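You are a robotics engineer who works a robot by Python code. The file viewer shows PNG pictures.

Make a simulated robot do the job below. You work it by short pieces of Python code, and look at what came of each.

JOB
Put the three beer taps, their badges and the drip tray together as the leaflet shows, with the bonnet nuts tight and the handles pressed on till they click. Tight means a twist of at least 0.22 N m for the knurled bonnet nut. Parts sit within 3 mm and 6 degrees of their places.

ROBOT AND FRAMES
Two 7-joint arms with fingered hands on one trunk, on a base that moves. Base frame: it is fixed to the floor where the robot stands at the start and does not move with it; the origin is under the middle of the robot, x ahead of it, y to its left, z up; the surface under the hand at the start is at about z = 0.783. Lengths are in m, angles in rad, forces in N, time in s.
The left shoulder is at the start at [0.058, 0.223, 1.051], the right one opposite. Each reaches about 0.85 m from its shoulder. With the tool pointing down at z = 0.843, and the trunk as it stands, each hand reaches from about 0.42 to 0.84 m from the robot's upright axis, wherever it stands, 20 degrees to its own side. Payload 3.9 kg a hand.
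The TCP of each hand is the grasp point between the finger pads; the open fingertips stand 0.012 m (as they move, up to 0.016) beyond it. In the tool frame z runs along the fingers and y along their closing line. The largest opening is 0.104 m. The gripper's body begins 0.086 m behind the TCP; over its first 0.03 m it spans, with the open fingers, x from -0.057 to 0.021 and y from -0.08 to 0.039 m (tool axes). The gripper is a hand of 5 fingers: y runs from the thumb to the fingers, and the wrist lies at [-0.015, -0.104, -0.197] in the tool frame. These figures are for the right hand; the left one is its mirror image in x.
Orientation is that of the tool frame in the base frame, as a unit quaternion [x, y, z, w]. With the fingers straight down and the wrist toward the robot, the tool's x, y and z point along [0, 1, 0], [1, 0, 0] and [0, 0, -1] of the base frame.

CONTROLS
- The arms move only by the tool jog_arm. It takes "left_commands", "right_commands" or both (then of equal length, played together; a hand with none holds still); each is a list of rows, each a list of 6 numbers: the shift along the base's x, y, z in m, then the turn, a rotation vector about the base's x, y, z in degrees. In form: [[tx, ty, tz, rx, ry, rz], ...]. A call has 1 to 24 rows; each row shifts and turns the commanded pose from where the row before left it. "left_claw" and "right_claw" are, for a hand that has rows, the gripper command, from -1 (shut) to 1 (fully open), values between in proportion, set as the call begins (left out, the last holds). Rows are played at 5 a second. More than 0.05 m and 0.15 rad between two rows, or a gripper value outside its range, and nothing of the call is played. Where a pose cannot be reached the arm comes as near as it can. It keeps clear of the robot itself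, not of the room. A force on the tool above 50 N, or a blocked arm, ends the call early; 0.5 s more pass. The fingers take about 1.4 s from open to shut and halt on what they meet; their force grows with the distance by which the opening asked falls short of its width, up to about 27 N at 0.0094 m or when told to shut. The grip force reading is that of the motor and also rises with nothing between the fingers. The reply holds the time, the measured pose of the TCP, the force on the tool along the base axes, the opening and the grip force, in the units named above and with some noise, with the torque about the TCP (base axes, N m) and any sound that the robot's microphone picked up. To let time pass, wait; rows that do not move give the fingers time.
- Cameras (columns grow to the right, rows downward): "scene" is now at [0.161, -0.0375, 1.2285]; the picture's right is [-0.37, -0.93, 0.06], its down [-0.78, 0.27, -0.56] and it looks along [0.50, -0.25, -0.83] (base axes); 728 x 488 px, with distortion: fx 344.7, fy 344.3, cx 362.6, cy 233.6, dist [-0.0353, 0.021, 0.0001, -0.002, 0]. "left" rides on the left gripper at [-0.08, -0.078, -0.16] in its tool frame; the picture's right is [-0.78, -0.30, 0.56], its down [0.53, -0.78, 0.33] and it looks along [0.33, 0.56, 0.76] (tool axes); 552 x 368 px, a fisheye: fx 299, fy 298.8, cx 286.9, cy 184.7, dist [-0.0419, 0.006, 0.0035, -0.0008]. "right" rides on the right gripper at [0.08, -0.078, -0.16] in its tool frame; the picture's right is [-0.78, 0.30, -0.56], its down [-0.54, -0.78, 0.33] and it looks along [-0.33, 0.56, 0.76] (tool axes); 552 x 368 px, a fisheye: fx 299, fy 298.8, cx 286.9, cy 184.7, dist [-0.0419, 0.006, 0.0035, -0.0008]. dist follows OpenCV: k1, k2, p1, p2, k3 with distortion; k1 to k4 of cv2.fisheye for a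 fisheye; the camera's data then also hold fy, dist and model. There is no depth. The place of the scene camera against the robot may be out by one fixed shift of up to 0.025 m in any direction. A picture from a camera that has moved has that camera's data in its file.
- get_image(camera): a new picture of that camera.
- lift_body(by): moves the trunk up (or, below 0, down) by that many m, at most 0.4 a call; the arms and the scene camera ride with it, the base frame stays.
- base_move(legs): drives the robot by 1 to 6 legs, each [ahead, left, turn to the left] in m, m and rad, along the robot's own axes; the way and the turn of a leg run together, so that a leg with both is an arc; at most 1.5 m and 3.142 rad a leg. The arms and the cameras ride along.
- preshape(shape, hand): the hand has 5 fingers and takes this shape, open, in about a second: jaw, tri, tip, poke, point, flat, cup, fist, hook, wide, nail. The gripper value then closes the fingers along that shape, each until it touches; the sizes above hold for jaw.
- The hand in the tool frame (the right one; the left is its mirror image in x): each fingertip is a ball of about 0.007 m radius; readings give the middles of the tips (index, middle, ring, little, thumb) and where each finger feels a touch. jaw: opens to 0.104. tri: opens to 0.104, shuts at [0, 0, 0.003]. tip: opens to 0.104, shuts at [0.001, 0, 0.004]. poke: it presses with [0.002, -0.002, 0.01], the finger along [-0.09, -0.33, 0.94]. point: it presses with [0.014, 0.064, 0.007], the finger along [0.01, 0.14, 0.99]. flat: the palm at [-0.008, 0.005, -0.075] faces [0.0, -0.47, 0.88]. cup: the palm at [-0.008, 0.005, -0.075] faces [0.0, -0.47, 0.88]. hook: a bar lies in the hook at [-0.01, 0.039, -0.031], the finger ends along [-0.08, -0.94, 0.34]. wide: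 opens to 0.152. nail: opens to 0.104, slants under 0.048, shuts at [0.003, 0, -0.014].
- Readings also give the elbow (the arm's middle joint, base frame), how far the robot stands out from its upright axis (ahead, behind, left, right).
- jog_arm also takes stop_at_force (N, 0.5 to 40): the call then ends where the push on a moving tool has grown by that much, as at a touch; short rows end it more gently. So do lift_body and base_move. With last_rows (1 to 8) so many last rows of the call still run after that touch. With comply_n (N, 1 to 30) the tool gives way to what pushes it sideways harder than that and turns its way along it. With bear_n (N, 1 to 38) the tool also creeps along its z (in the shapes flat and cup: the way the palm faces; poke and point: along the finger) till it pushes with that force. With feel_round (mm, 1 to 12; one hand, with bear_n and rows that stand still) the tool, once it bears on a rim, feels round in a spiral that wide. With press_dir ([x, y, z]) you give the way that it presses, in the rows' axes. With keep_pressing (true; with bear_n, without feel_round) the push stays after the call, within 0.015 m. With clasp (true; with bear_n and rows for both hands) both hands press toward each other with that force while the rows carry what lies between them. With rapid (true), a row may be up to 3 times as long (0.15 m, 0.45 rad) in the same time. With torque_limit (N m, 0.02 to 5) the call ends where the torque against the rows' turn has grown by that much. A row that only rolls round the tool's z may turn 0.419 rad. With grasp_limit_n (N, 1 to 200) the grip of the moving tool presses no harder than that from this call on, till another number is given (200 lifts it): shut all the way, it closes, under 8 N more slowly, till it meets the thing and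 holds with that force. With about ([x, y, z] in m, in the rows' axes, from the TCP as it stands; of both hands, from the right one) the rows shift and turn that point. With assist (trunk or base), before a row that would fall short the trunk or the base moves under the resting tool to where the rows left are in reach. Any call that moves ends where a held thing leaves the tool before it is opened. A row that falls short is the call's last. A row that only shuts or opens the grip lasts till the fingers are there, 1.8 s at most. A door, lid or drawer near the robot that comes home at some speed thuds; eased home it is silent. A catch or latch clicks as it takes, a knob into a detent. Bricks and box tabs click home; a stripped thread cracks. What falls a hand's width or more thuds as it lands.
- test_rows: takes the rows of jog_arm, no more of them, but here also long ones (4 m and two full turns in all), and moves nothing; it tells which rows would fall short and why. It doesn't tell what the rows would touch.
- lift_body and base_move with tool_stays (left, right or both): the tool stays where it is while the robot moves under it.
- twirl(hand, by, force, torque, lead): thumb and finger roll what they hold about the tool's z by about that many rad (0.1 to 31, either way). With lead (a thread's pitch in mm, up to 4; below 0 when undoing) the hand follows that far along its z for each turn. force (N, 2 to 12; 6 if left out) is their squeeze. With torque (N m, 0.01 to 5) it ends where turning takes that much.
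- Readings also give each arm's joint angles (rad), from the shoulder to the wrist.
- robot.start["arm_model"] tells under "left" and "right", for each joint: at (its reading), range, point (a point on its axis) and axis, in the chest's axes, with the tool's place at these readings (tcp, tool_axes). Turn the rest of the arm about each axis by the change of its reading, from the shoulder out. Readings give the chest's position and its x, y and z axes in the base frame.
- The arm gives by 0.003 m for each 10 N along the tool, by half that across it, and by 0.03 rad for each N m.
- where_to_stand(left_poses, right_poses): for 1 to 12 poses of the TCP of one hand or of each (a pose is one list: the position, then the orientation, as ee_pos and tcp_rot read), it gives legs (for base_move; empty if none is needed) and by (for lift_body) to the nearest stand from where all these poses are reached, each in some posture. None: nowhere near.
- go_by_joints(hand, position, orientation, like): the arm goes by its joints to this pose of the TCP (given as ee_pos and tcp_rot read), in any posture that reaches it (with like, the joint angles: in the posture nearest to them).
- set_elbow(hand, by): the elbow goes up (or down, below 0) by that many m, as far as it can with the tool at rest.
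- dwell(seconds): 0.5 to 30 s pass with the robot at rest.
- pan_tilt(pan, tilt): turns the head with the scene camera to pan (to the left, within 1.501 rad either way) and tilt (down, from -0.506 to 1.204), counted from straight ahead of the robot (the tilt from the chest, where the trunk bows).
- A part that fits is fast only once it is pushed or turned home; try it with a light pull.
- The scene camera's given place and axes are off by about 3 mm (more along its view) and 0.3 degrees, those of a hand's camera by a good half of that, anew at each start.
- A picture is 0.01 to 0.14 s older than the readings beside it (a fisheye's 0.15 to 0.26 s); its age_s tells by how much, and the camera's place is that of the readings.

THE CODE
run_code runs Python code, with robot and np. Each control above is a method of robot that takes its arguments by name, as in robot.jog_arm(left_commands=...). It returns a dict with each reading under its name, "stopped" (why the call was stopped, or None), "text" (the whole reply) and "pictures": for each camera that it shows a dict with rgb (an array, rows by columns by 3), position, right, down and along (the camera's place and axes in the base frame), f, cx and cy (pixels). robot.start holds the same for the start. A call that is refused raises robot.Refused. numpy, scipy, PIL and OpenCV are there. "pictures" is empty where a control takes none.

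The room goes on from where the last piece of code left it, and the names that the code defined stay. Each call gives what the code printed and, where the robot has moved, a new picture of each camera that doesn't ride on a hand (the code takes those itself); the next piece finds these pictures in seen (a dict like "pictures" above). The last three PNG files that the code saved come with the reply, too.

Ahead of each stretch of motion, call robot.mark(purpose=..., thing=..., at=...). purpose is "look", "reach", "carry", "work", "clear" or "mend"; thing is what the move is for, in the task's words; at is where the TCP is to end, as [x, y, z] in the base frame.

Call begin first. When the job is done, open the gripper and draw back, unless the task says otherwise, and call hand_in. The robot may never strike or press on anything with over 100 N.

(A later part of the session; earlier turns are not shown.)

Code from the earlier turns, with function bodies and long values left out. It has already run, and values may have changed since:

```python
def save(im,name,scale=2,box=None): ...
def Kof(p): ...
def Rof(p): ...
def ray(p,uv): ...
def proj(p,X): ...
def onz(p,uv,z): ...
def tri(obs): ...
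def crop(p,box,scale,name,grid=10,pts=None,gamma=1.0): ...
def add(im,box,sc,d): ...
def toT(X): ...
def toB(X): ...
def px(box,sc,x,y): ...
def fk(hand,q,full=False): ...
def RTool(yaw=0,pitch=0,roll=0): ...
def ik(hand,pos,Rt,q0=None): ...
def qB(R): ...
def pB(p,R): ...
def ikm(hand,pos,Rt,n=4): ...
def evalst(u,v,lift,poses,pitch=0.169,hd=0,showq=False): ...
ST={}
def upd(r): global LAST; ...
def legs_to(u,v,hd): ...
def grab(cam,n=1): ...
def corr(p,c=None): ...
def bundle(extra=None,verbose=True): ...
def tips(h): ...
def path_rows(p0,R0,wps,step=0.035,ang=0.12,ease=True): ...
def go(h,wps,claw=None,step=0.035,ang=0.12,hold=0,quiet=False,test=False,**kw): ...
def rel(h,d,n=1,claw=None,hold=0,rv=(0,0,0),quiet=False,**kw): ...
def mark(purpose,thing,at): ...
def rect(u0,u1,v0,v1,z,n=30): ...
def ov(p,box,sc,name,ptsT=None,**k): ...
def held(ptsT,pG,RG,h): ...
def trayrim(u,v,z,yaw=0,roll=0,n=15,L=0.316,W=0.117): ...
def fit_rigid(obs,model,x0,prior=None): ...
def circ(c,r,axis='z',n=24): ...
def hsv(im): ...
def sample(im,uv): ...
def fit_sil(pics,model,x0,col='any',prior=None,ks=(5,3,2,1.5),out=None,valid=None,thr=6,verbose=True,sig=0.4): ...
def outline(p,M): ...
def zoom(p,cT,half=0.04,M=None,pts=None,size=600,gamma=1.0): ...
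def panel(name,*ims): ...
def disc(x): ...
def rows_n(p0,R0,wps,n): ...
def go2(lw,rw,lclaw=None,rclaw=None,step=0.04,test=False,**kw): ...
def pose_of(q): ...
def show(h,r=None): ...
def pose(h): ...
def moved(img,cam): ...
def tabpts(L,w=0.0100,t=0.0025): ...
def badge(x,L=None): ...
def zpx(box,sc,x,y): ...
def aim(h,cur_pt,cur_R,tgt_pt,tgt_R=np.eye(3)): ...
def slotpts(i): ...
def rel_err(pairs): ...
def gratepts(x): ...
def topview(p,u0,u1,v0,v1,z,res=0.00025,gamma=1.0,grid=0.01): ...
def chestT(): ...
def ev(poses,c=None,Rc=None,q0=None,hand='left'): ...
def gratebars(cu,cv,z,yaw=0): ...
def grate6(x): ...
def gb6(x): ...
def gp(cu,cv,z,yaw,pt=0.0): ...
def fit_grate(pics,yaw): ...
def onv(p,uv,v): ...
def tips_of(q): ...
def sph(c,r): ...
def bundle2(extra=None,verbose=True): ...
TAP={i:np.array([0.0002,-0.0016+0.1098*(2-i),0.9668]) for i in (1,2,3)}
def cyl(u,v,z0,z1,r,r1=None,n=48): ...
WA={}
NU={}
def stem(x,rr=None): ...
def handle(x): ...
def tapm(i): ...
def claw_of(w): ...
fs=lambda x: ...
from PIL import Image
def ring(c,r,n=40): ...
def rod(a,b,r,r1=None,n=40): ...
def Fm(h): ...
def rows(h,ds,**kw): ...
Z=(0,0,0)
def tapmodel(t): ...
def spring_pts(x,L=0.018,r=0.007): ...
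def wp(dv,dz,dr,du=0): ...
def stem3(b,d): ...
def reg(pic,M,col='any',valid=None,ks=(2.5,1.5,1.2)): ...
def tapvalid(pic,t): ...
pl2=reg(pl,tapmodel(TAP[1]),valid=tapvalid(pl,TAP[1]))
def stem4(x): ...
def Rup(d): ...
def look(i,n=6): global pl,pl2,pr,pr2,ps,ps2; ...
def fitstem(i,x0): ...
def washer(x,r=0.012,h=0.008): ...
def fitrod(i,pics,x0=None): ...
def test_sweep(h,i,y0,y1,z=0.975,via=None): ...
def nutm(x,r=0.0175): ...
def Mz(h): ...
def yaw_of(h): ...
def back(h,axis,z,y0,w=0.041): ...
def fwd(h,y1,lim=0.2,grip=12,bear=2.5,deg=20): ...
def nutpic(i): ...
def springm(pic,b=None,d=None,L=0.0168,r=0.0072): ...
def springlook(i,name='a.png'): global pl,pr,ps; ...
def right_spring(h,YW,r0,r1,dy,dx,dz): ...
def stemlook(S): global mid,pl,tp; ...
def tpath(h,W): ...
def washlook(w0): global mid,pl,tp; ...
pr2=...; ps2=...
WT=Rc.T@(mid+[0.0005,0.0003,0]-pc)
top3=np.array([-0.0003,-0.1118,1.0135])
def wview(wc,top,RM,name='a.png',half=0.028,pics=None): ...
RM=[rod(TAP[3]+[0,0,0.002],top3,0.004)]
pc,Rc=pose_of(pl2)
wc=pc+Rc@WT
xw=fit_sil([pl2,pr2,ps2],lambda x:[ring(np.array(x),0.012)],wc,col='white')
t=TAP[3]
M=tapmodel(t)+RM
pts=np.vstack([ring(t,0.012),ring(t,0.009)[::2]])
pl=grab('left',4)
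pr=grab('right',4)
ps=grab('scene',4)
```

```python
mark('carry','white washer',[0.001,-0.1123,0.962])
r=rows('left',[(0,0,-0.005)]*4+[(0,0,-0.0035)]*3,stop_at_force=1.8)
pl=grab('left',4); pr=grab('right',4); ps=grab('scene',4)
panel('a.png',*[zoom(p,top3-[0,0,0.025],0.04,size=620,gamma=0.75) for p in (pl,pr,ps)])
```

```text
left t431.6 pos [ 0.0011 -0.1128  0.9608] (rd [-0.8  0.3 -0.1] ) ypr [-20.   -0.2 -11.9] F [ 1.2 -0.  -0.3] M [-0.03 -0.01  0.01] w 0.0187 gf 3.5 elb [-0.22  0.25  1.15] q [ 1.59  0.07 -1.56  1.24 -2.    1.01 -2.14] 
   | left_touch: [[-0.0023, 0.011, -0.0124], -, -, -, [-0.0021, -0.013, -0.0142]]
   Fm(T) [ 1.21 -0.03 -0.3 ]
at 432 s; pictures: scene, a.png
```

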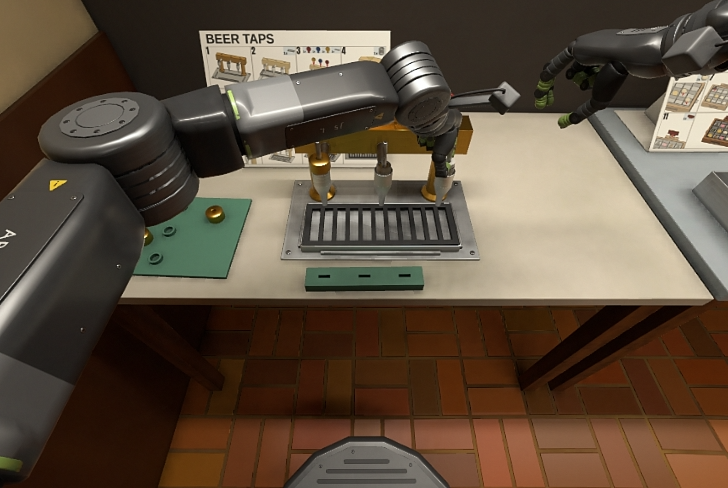

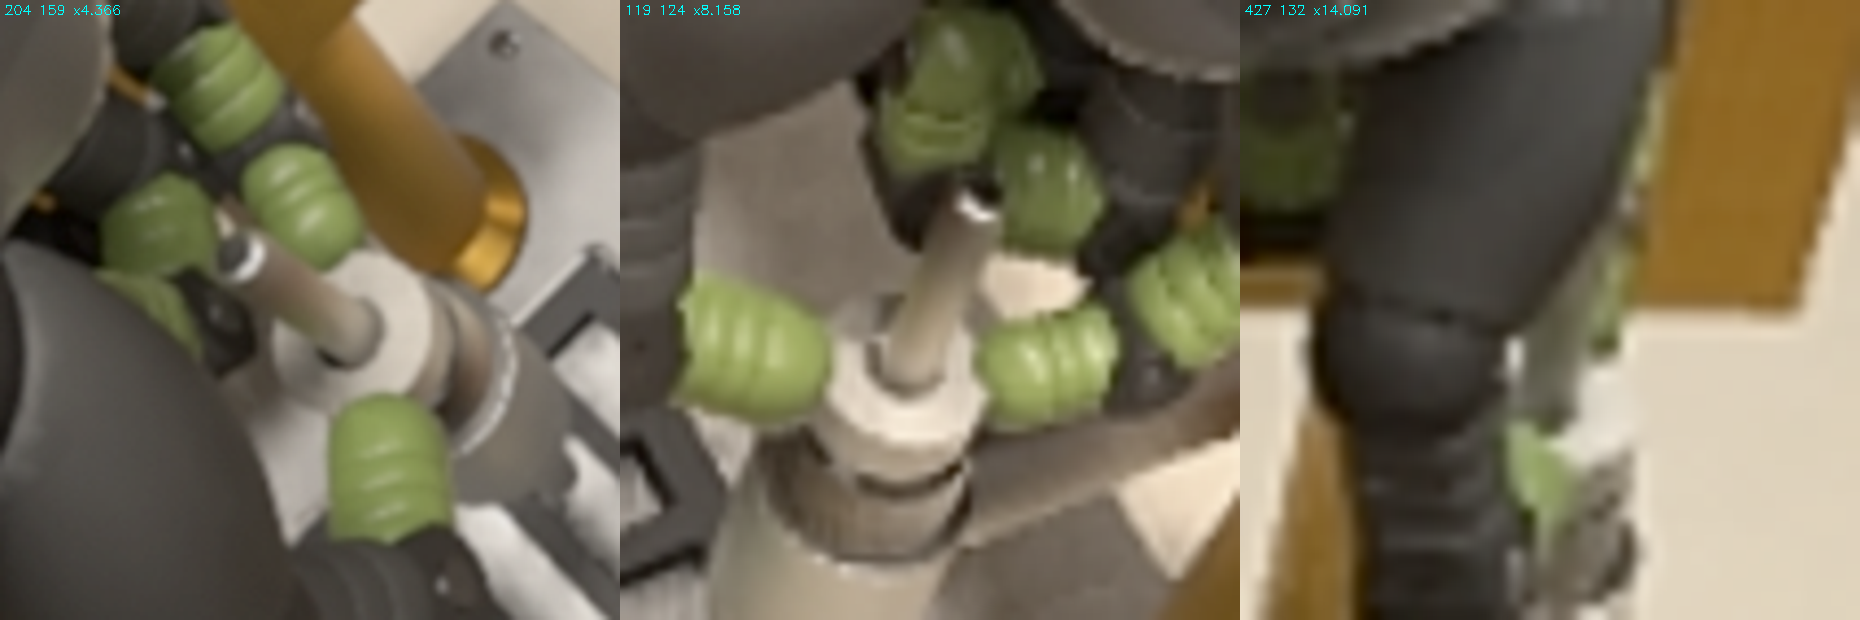

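```python
mark('clear','white washer',[0.001,-0.1128,1.03])
r=rows('left',[Z,Z,Z,(0,0,0.012),(0,0,0.025),(0,0,0.03)],claw=claw_of(0.04))
pl=grab('left',4); pr=grab('right',4); ps=grab('scene',4)
panel('a.png',*[zoom(p,top3-[0,0,0.025],0.04,size=620,gamma=0.75) for p in (pl,pr,ps)])
print(ST['right_fingertips'],ST['left_fingertips'])
```

```text
left t434.2 pos [-0.0007 -0.1114  1.0271] (rd [-0.7  0.3 -0.1] ) ypr [-20.1  -0.1 -11.9] F [-0.2 -0.3 -0.4] M [ 0.02 -0.   -0.01] w 0.0406 gf 0.2 elb [-0.22  0.25  1.19] q [ 1.69  0.07 -1.5   1.23 -1.9   1.1  -2.18] 
   Fm(T) [-0.2 -0.3 -0.4]
[[0.009, 0.0198, 0.0037], [-0.008, 0.0199, 0.0041], [-0.0248, -0.0072, -0.056], [-0.0371, -0.0085, -0.0614], [-0.0001, -0.0207, 0.0028]] [[-0.0013, 0.0274, -0.0145], [0.0086, -0.0042, -0.0471], [0.025, -0.0076, -0.056], [0.0365, -0.0088, -0.0622], [-0.001, -0.028, -0.0149]]
at 434 s; pictures: scene, a.png
```

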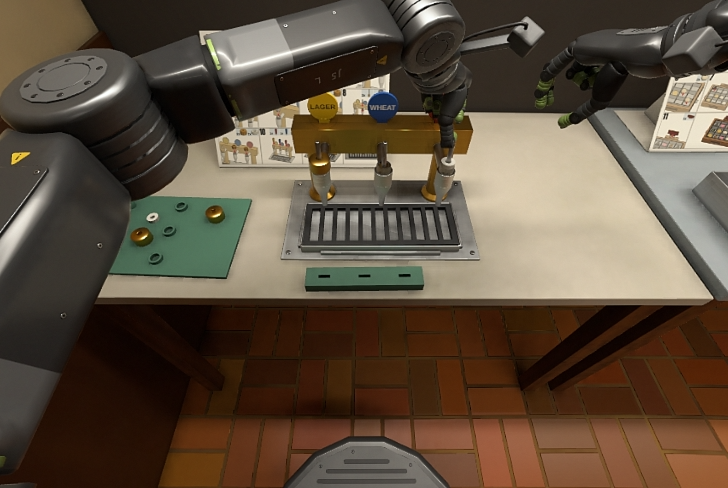

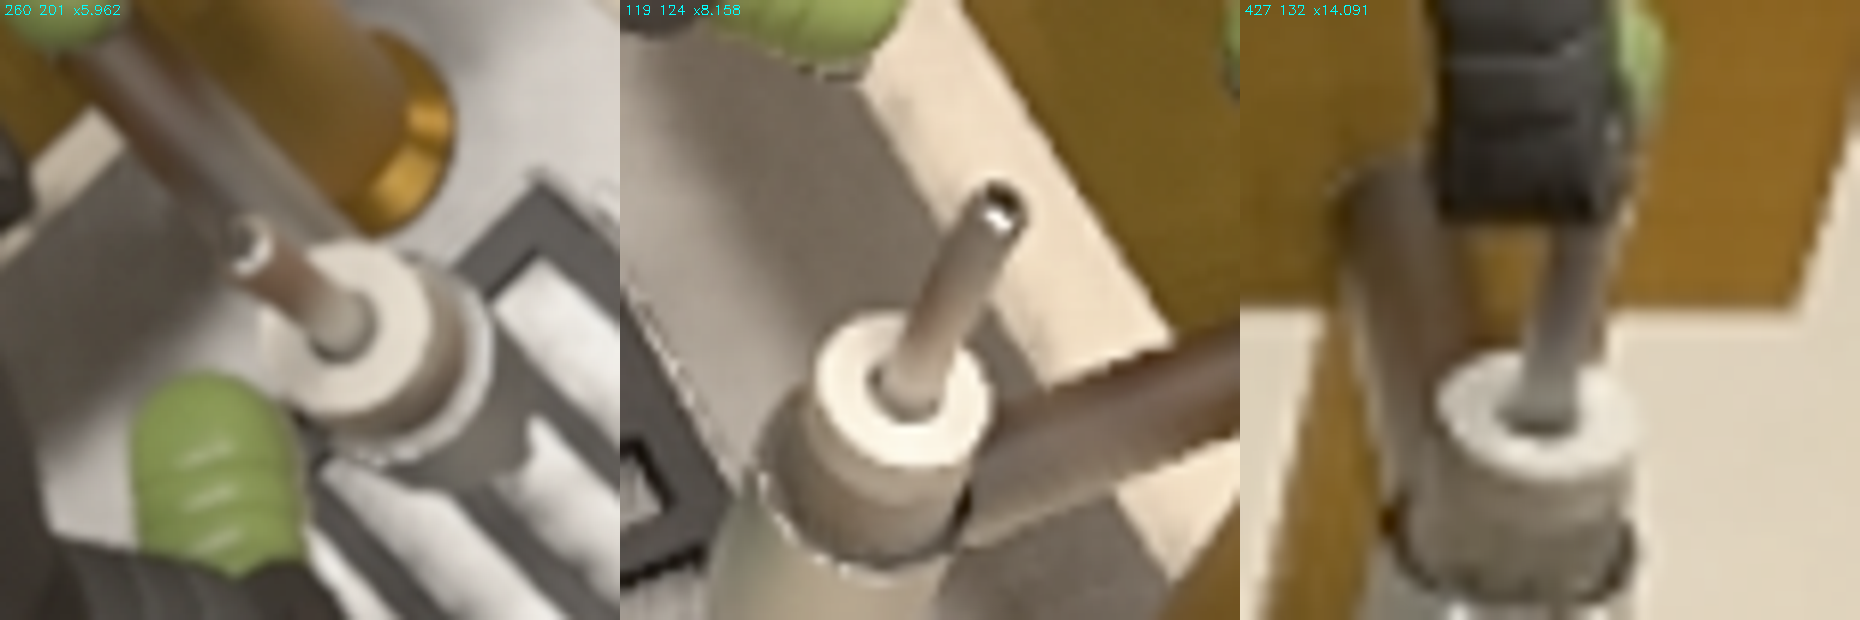

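```python
print(NU,WA)
nA=np.array([-0.0297,0.4886,0.7885])
Rn=RTool(5,0,12)
Pg=np.r_[nA[:2],0.8045]
Ph=Pg+[0,-0.014,0.07]
W=[(np.array([-0.03,-0.04,1.05]),RTool(-16,0,-8)),(np.array([-0.04,0.13,1.045]),RTool(-8,0,0)),(np.array([-0.04,0.33,0.97]),RTool(2,0,8)),(Ph+[0,-0.02,0.025],Rn),(Ph,Rn)]
tpath('left',W+[(Pg,Rn)])
mark('reach','bonnet nut',Pg)
r=go('left',W,step=0.04,hold=0)
upd(robot.preshape(shape='tri',hand='left')); show('left')
pl=grab('left',5); ps=grab('scene',5)
x=fit_sil([pl],lambda x:nutm([x[0],x[1],0.7885,0,0]),nA[:2],col='notmat',out='mat')
panel('a.png',zoom(pl,nA+[0,0.01,0.02],0.09,size=700,gamma=0.75,M=nutm([x[0],x[1],0.7885,0,0])),zoom(ps,nA+[0,0.01,0.04],0.1,size=700,gamma=0.7,M=nutm([x[0],x[1],0.7885,0,0])))
```

```text
{'A': array([-0.0297,  0.4886,  0.8097,  0.0175]), 'B': array([0.0328, 0.3531, 0.8095, 0.0175]), 'C': array([-0.0651,  0.3547,  0.8099,  0.0177])} {'A': array([0.0274, 0.4904, 0.7974, 0.0116]), 'B': array([0.0461, 0.4082, 0.7975, 0.0114]), 'C': array([-0.0876,  0.404 ,  0.7976,  0.0116])}
every row is in reach
left fingertips at the last pose, as now bent (base frame): [[0.604, 0.136, 0.819], [0.575, 0.15, 0.853], [0.577, 0.164, 0.865], [0.579, 0.173, 0.874], [0.552, 0.154, 0.82]]
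left t438.9 pos [-0.0287  0.4751  0.8778] (rd [-0.5  0.5 -0.9] ) ypr [ 4.8  0.3 12. ] F [-0.4 -0.3  0. ] M [-0.01  0.01  0.01] w 0.0406 gf 0.1 elb [-0.41  0.54  1.14] q [ 1.5   1.19 -1.71  1.6  -2.22  0.9  -2.43] 
left t439.8 pos [-0.0287  0.4749  0.8779] (rd [-0.5  0.5 -0.9] ) ypr [ 4.8  0.3 11.9] F [0.4 0.3 0.4] M [-0.02  0.01  0.02] w 0.0941 gf 0.1 elb [-0.41  0.54  1.15] q [ 1.5   1.19 -1.71  1.6  -2.22  0.9  -2.43] 
sil [-0.029   0.4887] n [(0, 0, 121)] med res px 0.21
at 440 s; pictures: scene, a.png
```

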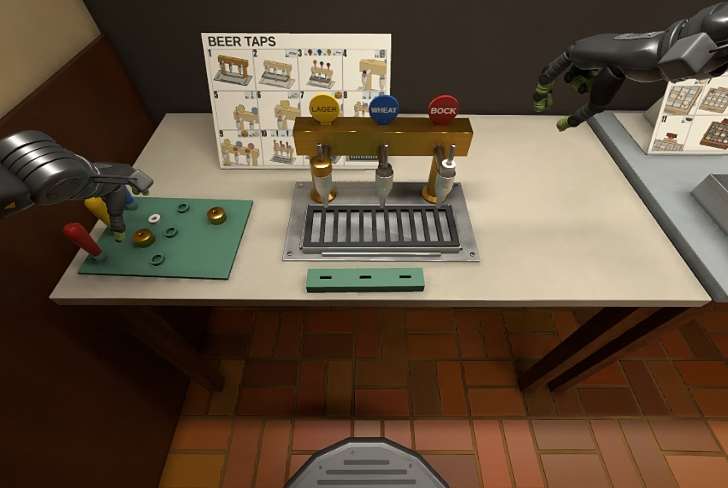

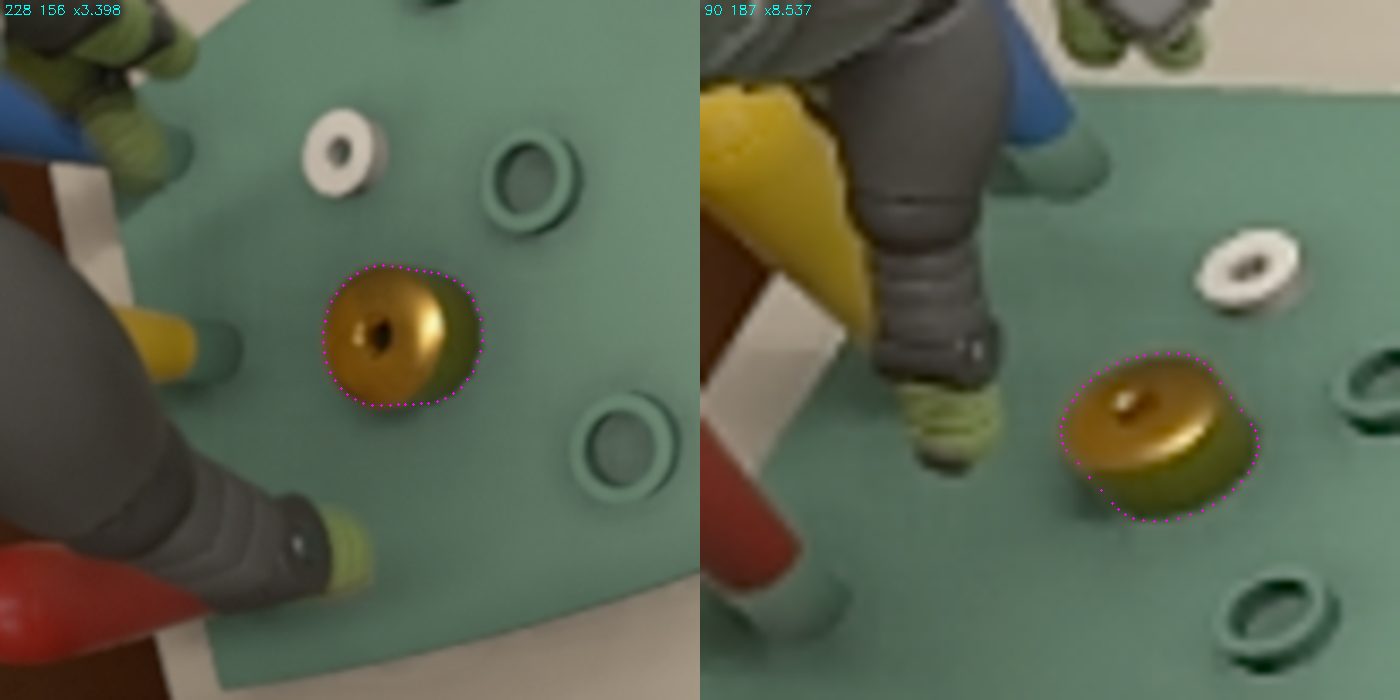

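```python
pc,Rc=pose_of(pl); p0,_=pose('left')
Pg=np.array([x[0]+0.0008,x[1]-0.0005,0.8045])+(p0-pc)
r=go('left',[(Pg+[0,-0.008,0.04],Rn),(Pg+[0,-0.003,0.018],Rn)],claw=claw_of(0.05),step=0.015)
r=go('left',[(Pg,Rn)],step=0.006,hold=2,stop_at_force=3)
pl=grab('left',5); ps=grab('scene',5); tp=tips_of(pl); print(pose_of(pl)[0],tp.round(4))
x=fit_sil([pl],lambda x:nutm([x[0],x[1],0.7885,0,0]),x[:2],col='notmat',out='mat')
print('mid',(tp[4]+(tp[0]+tp[1])/2)/2)
panel('a.png',zoom(pl,nA+[0,0.01,0.02],0.06,size=700,gamma=0.75,M=nutm([x[0],x[1],0.7885,0,0])),zoom(ps,nA+[0,0.01,0.04],0.1,size=700,gamma=0.7))
```

```text
left t443.7 pos [-0.0278  0.4826  0.821 ] (rd [-0.8 -0.2 -0.6] ) ypr [ 4.9 -0.2 11.9] F [ 0.7 -0.   0.4] M [-0.    0.03  0.  ] w 0.0499 gf 0.1 elb [-0.4   0.54  1.13] q [ 1.43  1.16 -1.75  1.53 -2.27  0.79 -2.38] 
left t445.2 pos [-0.0295  0.4902  0.8033] (rd [ 0.   0.  -0.8] ) ypr [ 4.9 -0.3 11.9] F [-0.4 -0.7  0.1] M [-0.01  0.01 -0.01] w 0.0503 gf 0.2 elb [-0.4   0.53  1.12] q [ 1.39  1.15 -1.75  1.5  -2.29  0.74 -2.37] 
   | left_mean force: [0.06, -0.26, -0.16]
[-0.0295  0.4902  0.804 ] [[ 0.0025  0.4856  0.7981]
 [ 0.0015  0.5028  0.802 ]
 [-0.0379  0.5024  0.864 ]
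 [-0.0399  0.5122  0.8725]
 [-0.0626  0.4878  0.8007]]
sil [-0.0299  0.4885] n [(0, 0, 93)] med res px 0.27
mid [-0.0303  0.491   0.8004]
at 445 s; pictures: scene, a.png
```

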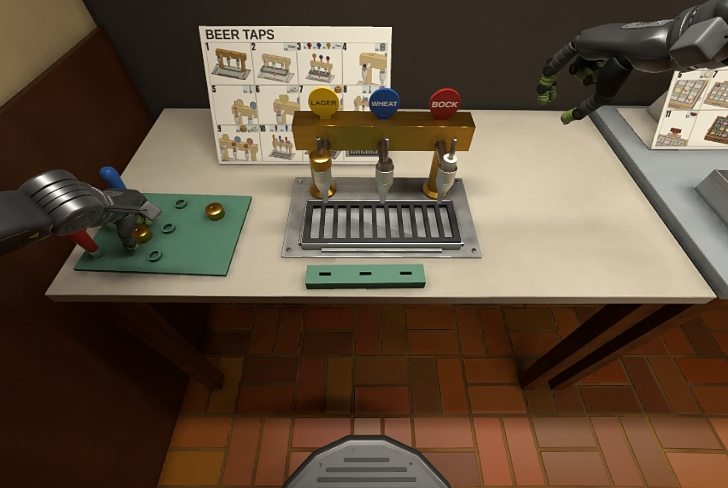

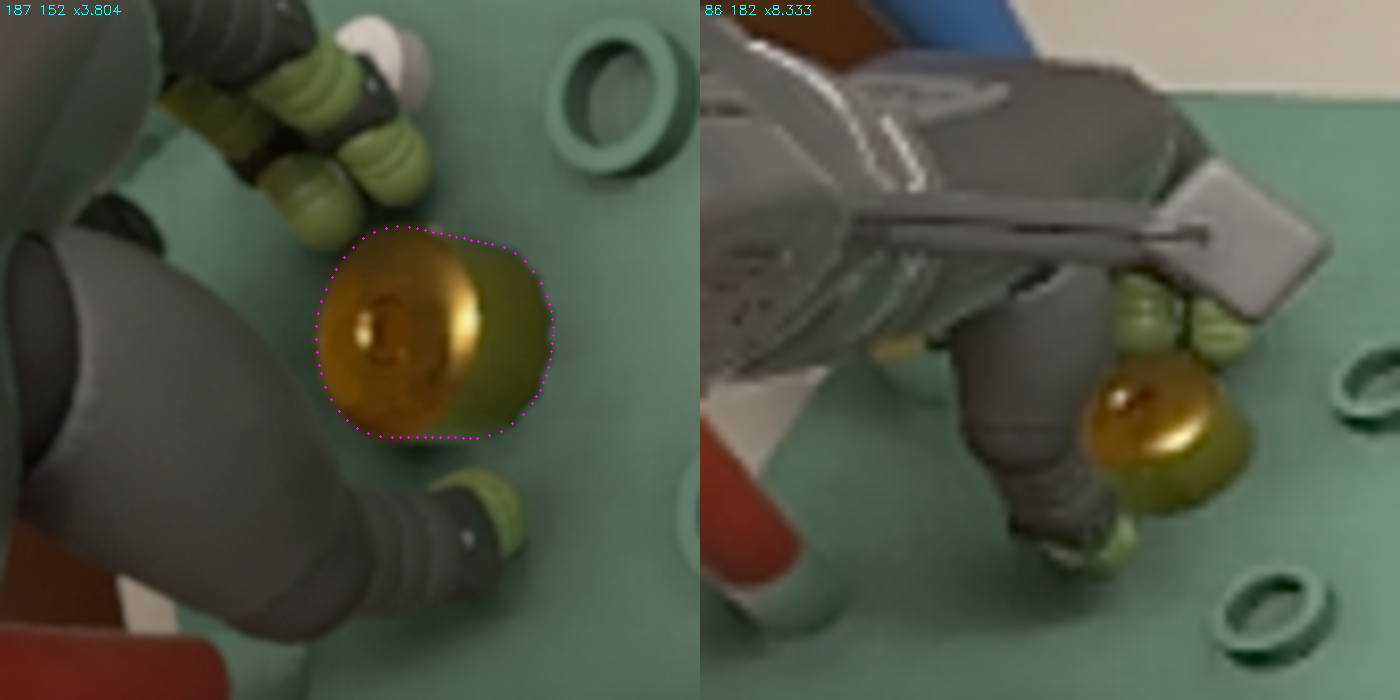

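```python
r=rows('left',[(0.0005,-0.0023,0.0005)]+[Z]*5,claw=-1,grasp_limit_n=12)
pl=grab('left',5); pc,Rc=pose_of(pl)
x=fit_sil([pl],lambda x:nutm([x[0],x[1],0.7885,0,0]),x[:2],col='notmat',out='mat')
NB=Rc.T@(np.r_[x[:2],0.7885]-pc); NA=Rc.T@np.array([0,0,1.]); print('NB',NB,NA,tips_of(pl).round(4))
a1=zoom(pl,np.r_[x[:2],0.80],0.045,size=650,gamma=0.75,M=nutm([x[0],x[1],0.7885,0,0]))
mark('carry','bonnet nut',[0,-0.1115,0.978])
r=rows('left',[(0,-0.001,0.005),(0,-0.002,0.01),(0,-0.004,0.02)])
pl=grab('left',5); pc,Rc=pose_of(pl); nb=pc+Rc@NB; na=Rc@NA
panel('a.png',a1,zoom(pl,nb+[0,0,0.012],0.045,size=650,gamma=0.75,M=nutm([*nb,na[0],na[1]])))
```

```text
left t446.9 pos [-0.0289  0.4872  0.8039] (rd [-0.   1.4 -0.5] ) ypr [ 4.8 -0.2 12. ] F [ 0.8  0.1 -0.1] M [0.01 0.   0.01] w 0.0273 gf 11.4 elb [-0.4   0.54  1.12] q [ 1.39  1.15 -1.75  1.5  -2.29  0.75 -2.37] 
   | left_mean force: [0.04, 0.0, 0.19]
   | left_touch: [[-0.0083, 0.0156, 0.0039], [0.0068, 0.0143, 0.0034], -, -, [0.0012, -0.0191, 0.0029]]
   Fm(T) [0.04 0.02 0.19]
sil [-0.0296  0.4872] n [(0, 0, 64)] med res px 0.25
NB [-0.0019 -0.0005  0.0159] [ 0.2072 -0.0033 -0.9783] [[-0.0082  0.479   0.7983]
 [-0.0097  0.497   0.8014]
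 [-0.0371  0.4974  0.8694]
 [-0.0388  0.5068  0.8777]
 [-0.0531  0.4853  0.8021]]
left t448.2 pos [-0.0289  0.481   0.838 ] (rd [-0.6  0.1 -0.8] ) ypr [ 4.8 -0.3 11.9] F [ 0.2 -0.1 -0.9] M [ 0.02 -0.03 -0.01] w 0.0274 gf 11.9 elb [-0.4   0.54  1.13] q [ 1.45  1.18 -1.72  1.56 -2.25  0.83 -2.41] 
   | left_touch: [[-0.0081, 0.0156, 0.0044], [0.0084, 0.0154, 0.0032], -, -, [-0.0003, -0.0189, 0.0028]]
   Fm(T) [ 0.17 -0.15 -0.9 ]
at 448 s; pictures: scene, a.png
```

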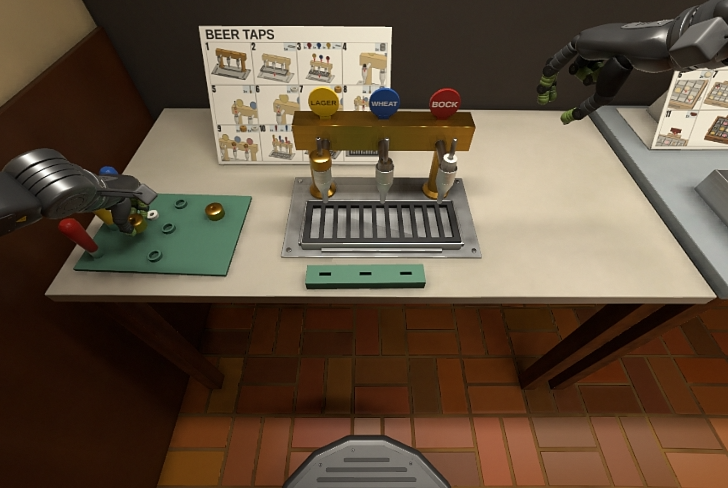

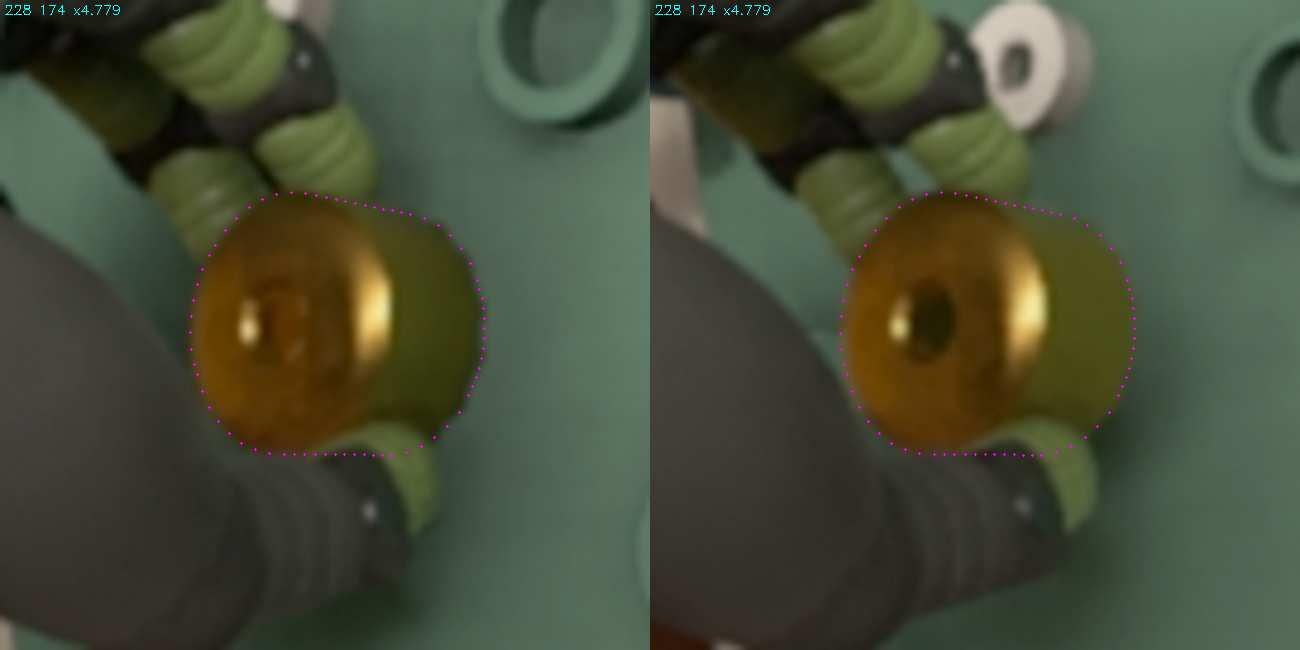

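```python
Rk=RTool(-35,0,12); print(Rk@NA)
top3=np.array([-0.0003,-0.1118,1.0135])
P=top3+[0,0,0.007]-Rk@NB
W=[(np.array([-0.035,0.44,0.90]),RTool(2,0,12)),(np.array([-0.045,0.28,1.04]),RTool(-10,0,12)),(np.array([-0.045,0.11,1.07]),RTool(-22,0,12)),(np.array([-0.03,-0.04,1.068]),RTool(-32,0,12)),(P+[-0.004,0.01,0.016],Rk),(P,Rk)]
tpath('left',W+[(P-[0,0,0.06],Rk)])
```

```text
[-0.0031  0.0013  1.    ]
every row is in reach
left fingertips at the last pose, as now bent (base frame): [[0.375, -0.436, 0.97], [0.389, -0.426, 0.975], [0.377, -0.405, 1.045], [0.385, -0.397, 1.052], [0.358, -0.394, 0.973]]
at 448 s; pictures: scene
```

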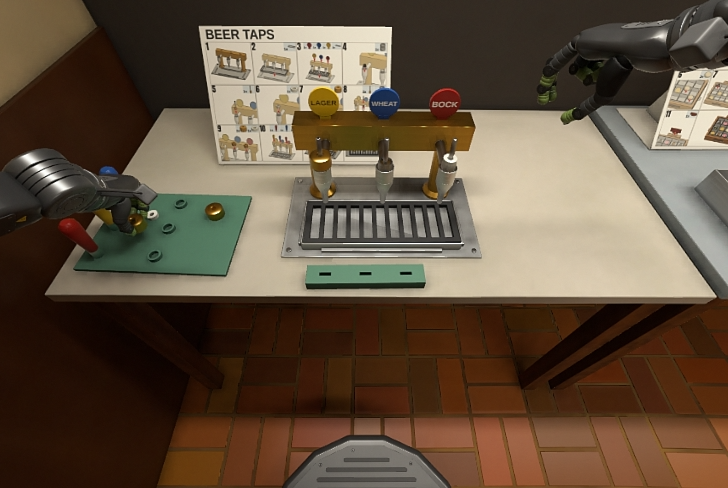

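```python
pr=grab('right',6); ps=grab('scene',6); t=TAP[3]
pr2=reg(pr,tapmodel(t),valid=tapvalid(pr,t)); ps2=reg(ps,tapmodel(t),valid=tapvalid(ps,t))
def fitrod2(i,pics,zt=1.0135):
    t=TAP[i]
    def model(x):
        a=np.array([x[0],x[1],t[2]+0.012]); b=np.array([x[2],x[3],x[4]]); d=(b-a)/np.linalg.norm(b-a)
        return [np.vstack([rod(a,b-d*0.0015,0.004),rod(a,b,0.0025)])]
    qs=[corr(p) for p in pics]
    def valid(pi,j,pt):
        a=proj(qs[pi],toB(t+[0,0,0.022])); b=proj(qs[pi],toB(t+[0,0,0.04])); return (pt-a)@(b-a)>0
    x=fit_sil(pics,model,[t[0],t[1],t[0],t[1],zt],valid=valid,prior=lambda x:[(x[0]-t[0])/0.0007,(x[1]-t[1])/0.0007,(x[4]-zt)/0.001],ks=(3,2,1.5,1.2))
    return x[2:5],model(x)
tp3,RM=fitrod2(3,[pr2,ps2]); print(tp3)
a0=np.hstack([zoom(p,t+[0,0,0.025],0.035,size=500,gamma=0.75,M=RM+tapmodel(t)) for p in (pr2,ps2)])
Image.fromarray(a0).save('b.png')
r=go('left',W,step=0.038,hold=2)
pl=grab('left',6); pr=grab('right',6); ps=grab('scene',6)
pr2=reg(pr,tapmodel(t),valid=tapvalid(pr,t)); ps2=reg(ps,tapmodel(t),valid=tapvalid(ps,t))
pc,Rc=pose_of(pl); nb=pc+Rc@NB; na=Rc@NA; print('nut by pose',nb,na)
xn=fit_sil([pr2,ps2],lambda x:nutm([*x,na[0],na[1]]),nb,col='brass',prior=lambda x:(np.array(x)-nb)/0.002)
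panel('a.png',*[zoom(p,top3,0.04,size=620,gamma=0.75,M=nutm([*xn,na[0],na[1]])+RM) for p in (pl,pr2,ps2)])
```

```text
sil [-0.0003 -0.0008] n [(0, 0, 10), (0, 1, 28)] med res px 0.28
sil [0.0002 0.0031] n [(0, 0, 15), (0, 1, 18)] med res px 0.32
sil [-0.0001 -0.1119  0.0004 -0.1114  1.0124] n [(0, 0, 38), (1, 0, 26)] med res px 0.20
[ 0.0004 -0.1114  1.0124]
left t453.3 pos [-0.0039 -0.1128  1.0363] (rd [-0.6  0.4 -1.1] ) ypr [-34.8   0.4  12.3] F [-0.3 -0.  -0.5] M [-0.03 -0.    0.02] w 0.0262 gf 11.8 elb [-0.22  0.21  1.21] q [ 1.78 -0.05 -1.55  1.19 -1.99  1.23 -2.49] 
   | left_mean force: [-0.19, -0.19, -0.92]
   | left_touch: [[-0.0065, 0.0164, 0.0053], [0.0066, 0.0162, 0.0039], -, -, [-0.0001, -0.0184, 0.0025]]
sil [-0.0001 -0.    ] n [(0, 0, 10), (0, 1, 29)] med res px 0.25
sil [ 0.0002 -0.0007] n [(0, 0, 14), (0, 1, 24)] med res px 0.19
nut by pose [-0.0028 -0.1117  1.0213] [-0.0118  0.0002  0.9999]
sil [-0.0082 -0.1169  1.029 ] n [(0, 0, 43), (1, 0, 20)] med res px 0.22
at 453 s; pictures: scene, b.png, a.png
```

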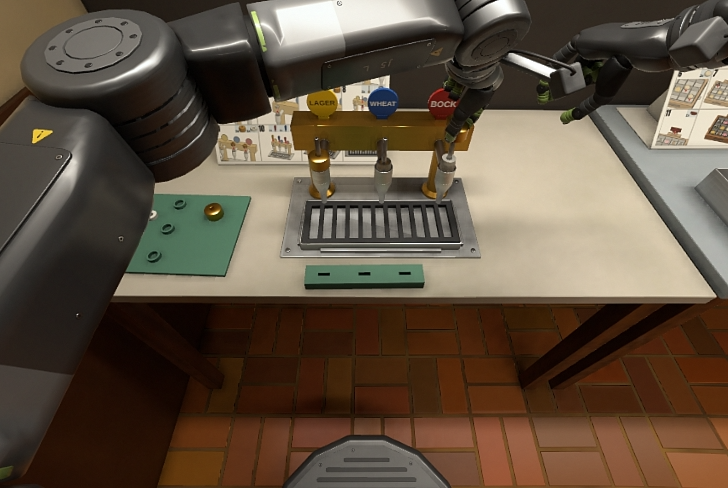

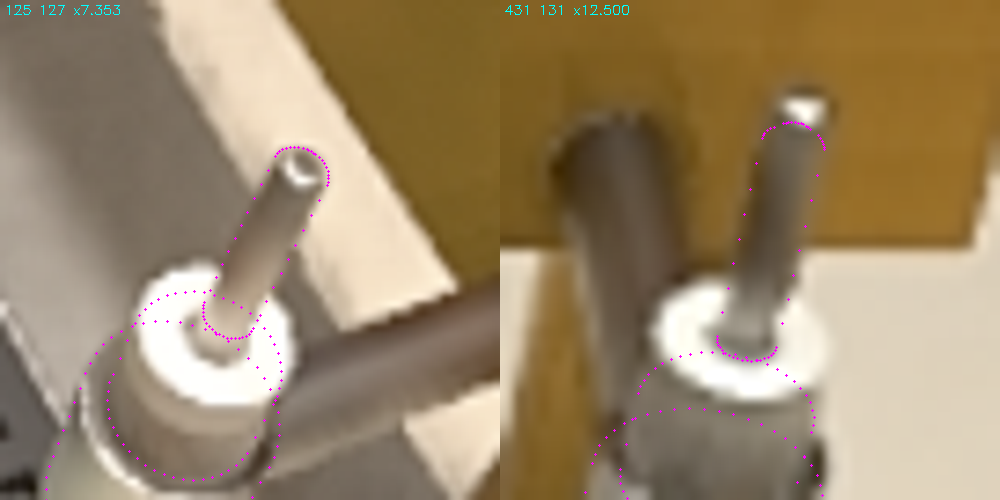

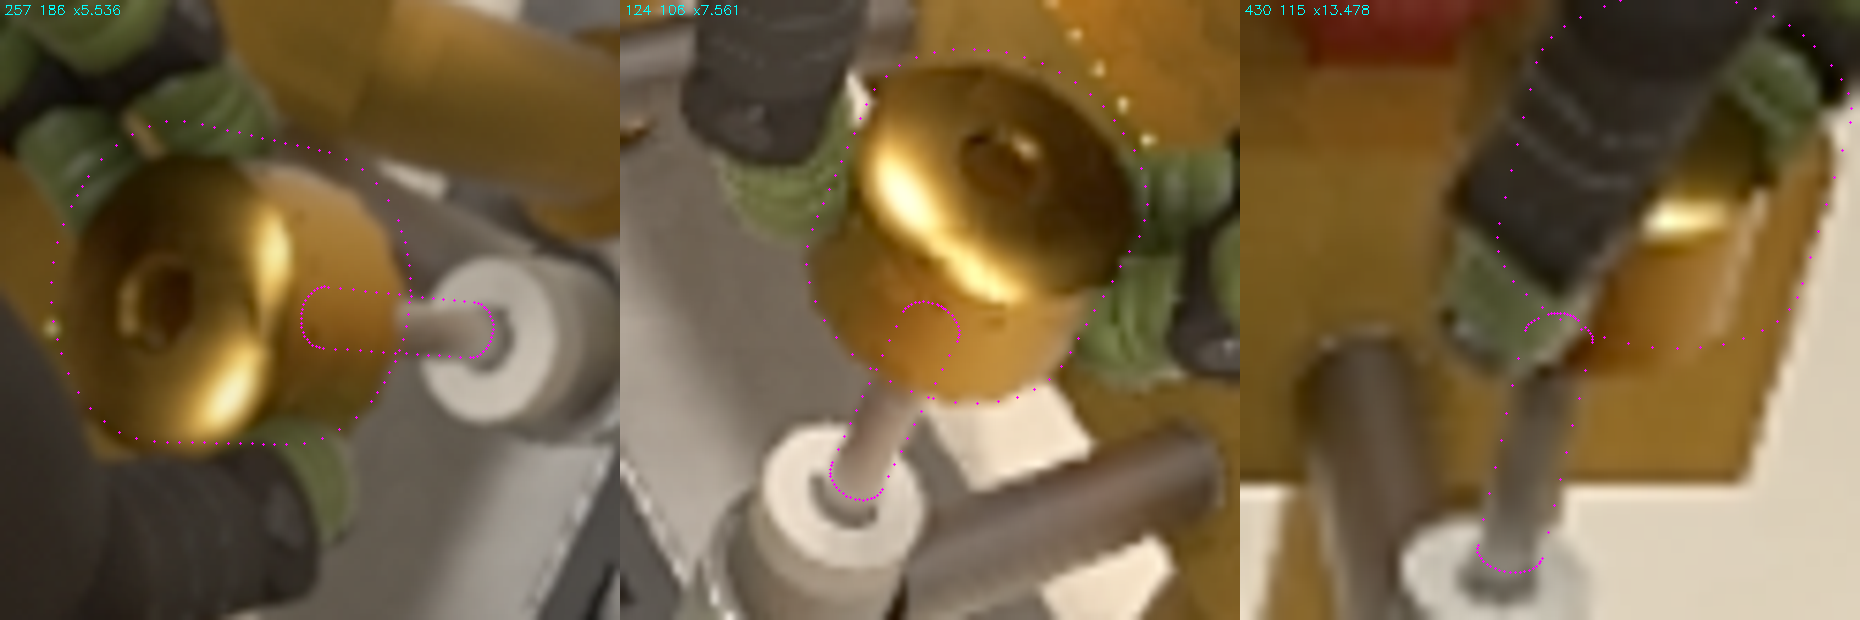

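```python
def wreg(p,t):
    "register a picture on the seated washer's top face"
    return reg(p,[ring(t+[0,0,0.008],0.012)],col='white',ks=(4,2.5,1.5))
def nview(nb,na,t,pics,name='a.png',half=0.04):
    Rr=[rod(t+[0,0,0.008],t+[0,0,0.0467],0.004)]
    topc=nb+na*0.026
    pts=np.vstack([ring(t+[0,0,0.008],0.012),ring(topc,0.0058)[::2]])
    panel(name,*[zoom(p,nb,half,size=620,gamma=0.75,M=nutm([*nb,na[0],na[1]])+Rr,pts=pts) for p in pics])
nview(nb,na,t,(pl,pr2,ps2))
```

```text
at 453 s; pictures: a.png
```

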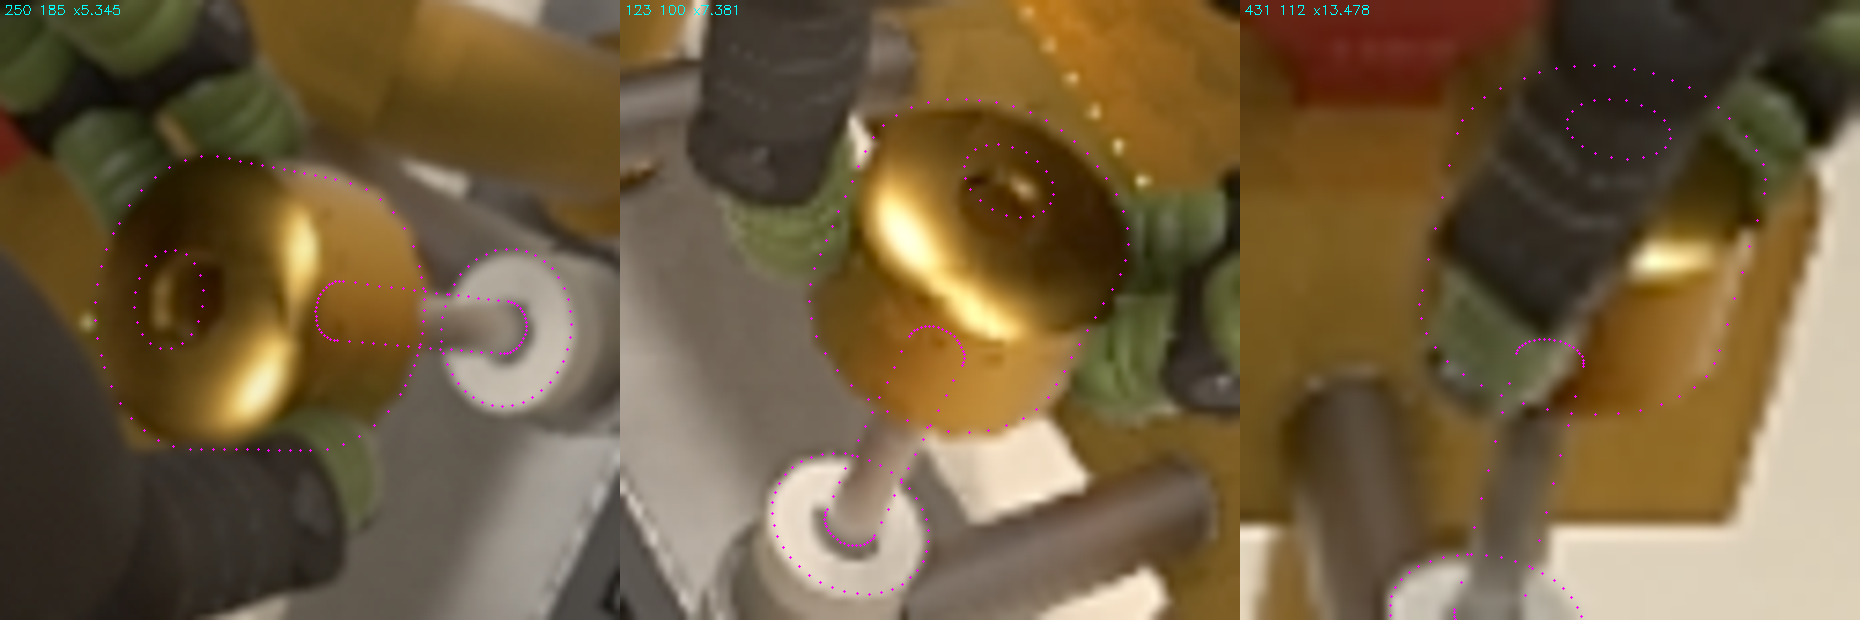

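```python
r=rows('left',[(0.0024,0.0001,-0.004)]+[(0,0,-0.005)]*4+[(0,0,-0.004)]*3,stop_at_force=2.5)
pl=grab('left',5); pr=grab('right',5); ps=grab('scene',5)
pr2=reg(pr,tapmodel(t),valid=tapvalid(pr,t)); ps2=reg(ps,tapmodel(t),valid=tapvalid(ps,t))
pc,Rc=pose_of(pl); nb=pc+Rc@NB; na=Rc@NA; print('nut by pose',nb,na)
nview(nb,na,t,(pl,pr2,ps2))
```

```text
left t455.3 pos [ 0.0007 -0.1138  1.0006] (rd [-1.3 -0.1 -0.5] ) ypr [-34.7   0.4  12.3] F [ 0.9  0.  -1.4] M [-0.03  0.01  0.01] w 0.0262 gf 12.4 elb [-0.22  0.21  1.19] q [ 1.73 -0.05 -1.59  1.19 -2.03  1.18 -2.47] 
   | left_touch: [[-0.0072, 0.0162, 0.0057], [0.0072, 0.0159, 0.004], -, -, [0.0003, -0.0198, 0.0023]]
   Fm(T) [ 0.85  0.04 -1.4 ]
sil [-0.0001  0.0002] n [(0, 0, 5), (0, 1, 27)] med res px 0.19
sil [0.0006 0.0009] n [(0, 0, 17), (0, 1, 20)] med res px 0.31
nut by pose [ 0.0025 -0.1121  0.9851] [-0.0112  0.0009  0.9999]
at 455 s; pictures: scene, a.png
```

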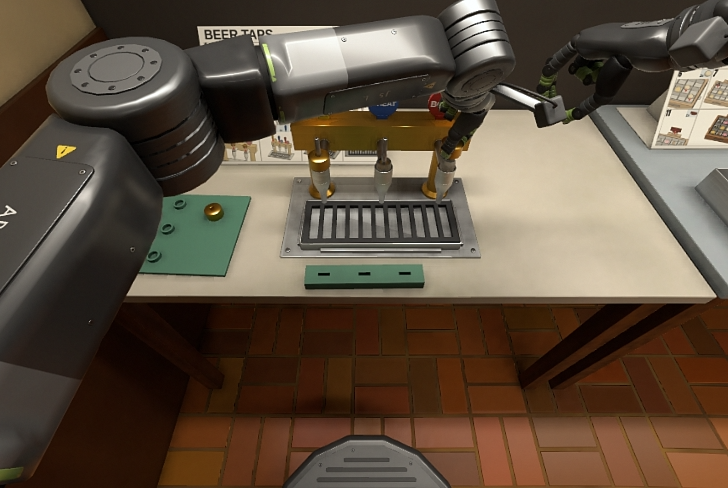

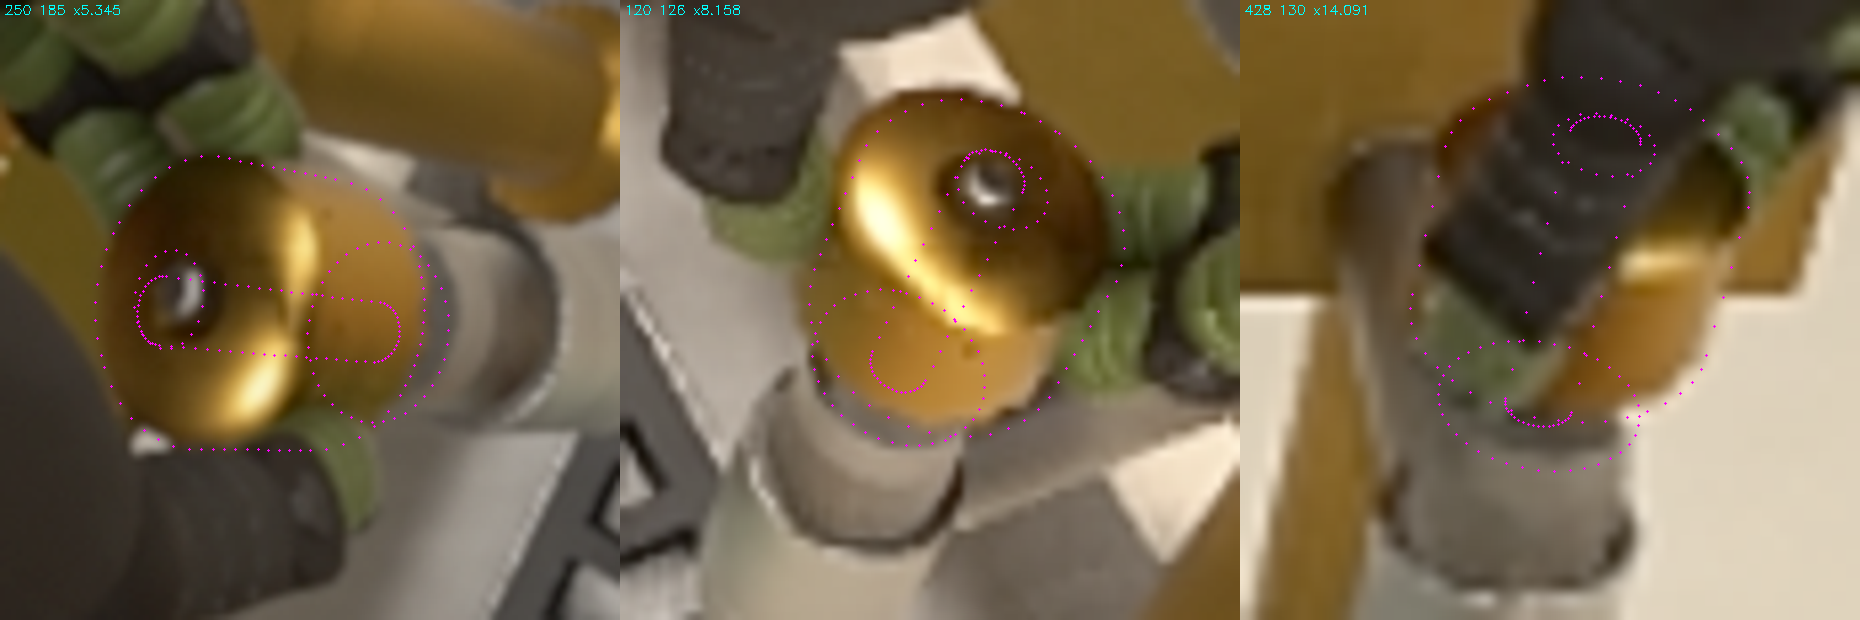

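```python
r=rows('left',[(-0.0008,0.0002,-0.004)]+[(0,0,-0.004)]*3+[(0,0,-0.002)]*5,stop_at_force=3)
pl=grab('left',5); pr=grab('right',5); ps=grab('scene',5)
pr2=reg(pr,tapmodel(t),valid=tapvalid(pr,t)); ps2=reg(ps,tapmodel(t),valid=tapvalid(ps,t))
pc,Rc=pose_of(pl); nb=pc+Rc@NB; na=Rc@NA; print('nut by pose',nb,na)
nview(nb,na,t,(pl,pr,ps))
```

```text
left t457.6 pos [ 0.0005 -0.1133  0.9792] (rd [-0.2 -0.1 -1.4] ) ypr [-34.7   0.6  12.2] F [ 3.9 -2.3 -1. ] M [-0.05 -0.03  0.04] w 0.0251 gf 11.8 elb [-0.22  0.21  1.18] q [ 1.7  -0.05 -1.62  1.21 -2.06  1.15 -2.43] STOP: stopped in row 9 (left hand): the force on the tool changed by as much as was asked; the commanded pose now lies on the row's line, as far along as the tool got
   | left_touch: [[-0.0067, 0.0159, 0.005], [0.0065, 0.016, 0.0042], -, -, [0.0004, -0.0172, 0.0031]]
   | stopped in row 9 (left hand): the force on the tool changed by as much as was asked; the commanded pose now lies on the row's line, as far along as the tool got
   Fm(T) [ 3.89 -2.26 -1.  ]
sil [-0.0003  0.0031] n [(0, 0, 11), (0, 1, 21)] med res px 0.38
sil [0.0003 0.0001] n [(0, 0, 11), (0, 1, 24)] med res px 0.21
nut by pose [ 0.0013 -0.1118  0.9647] [-0.0139  0.0038  0.9999]
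at 458 s; pictures: scene, a.png
```

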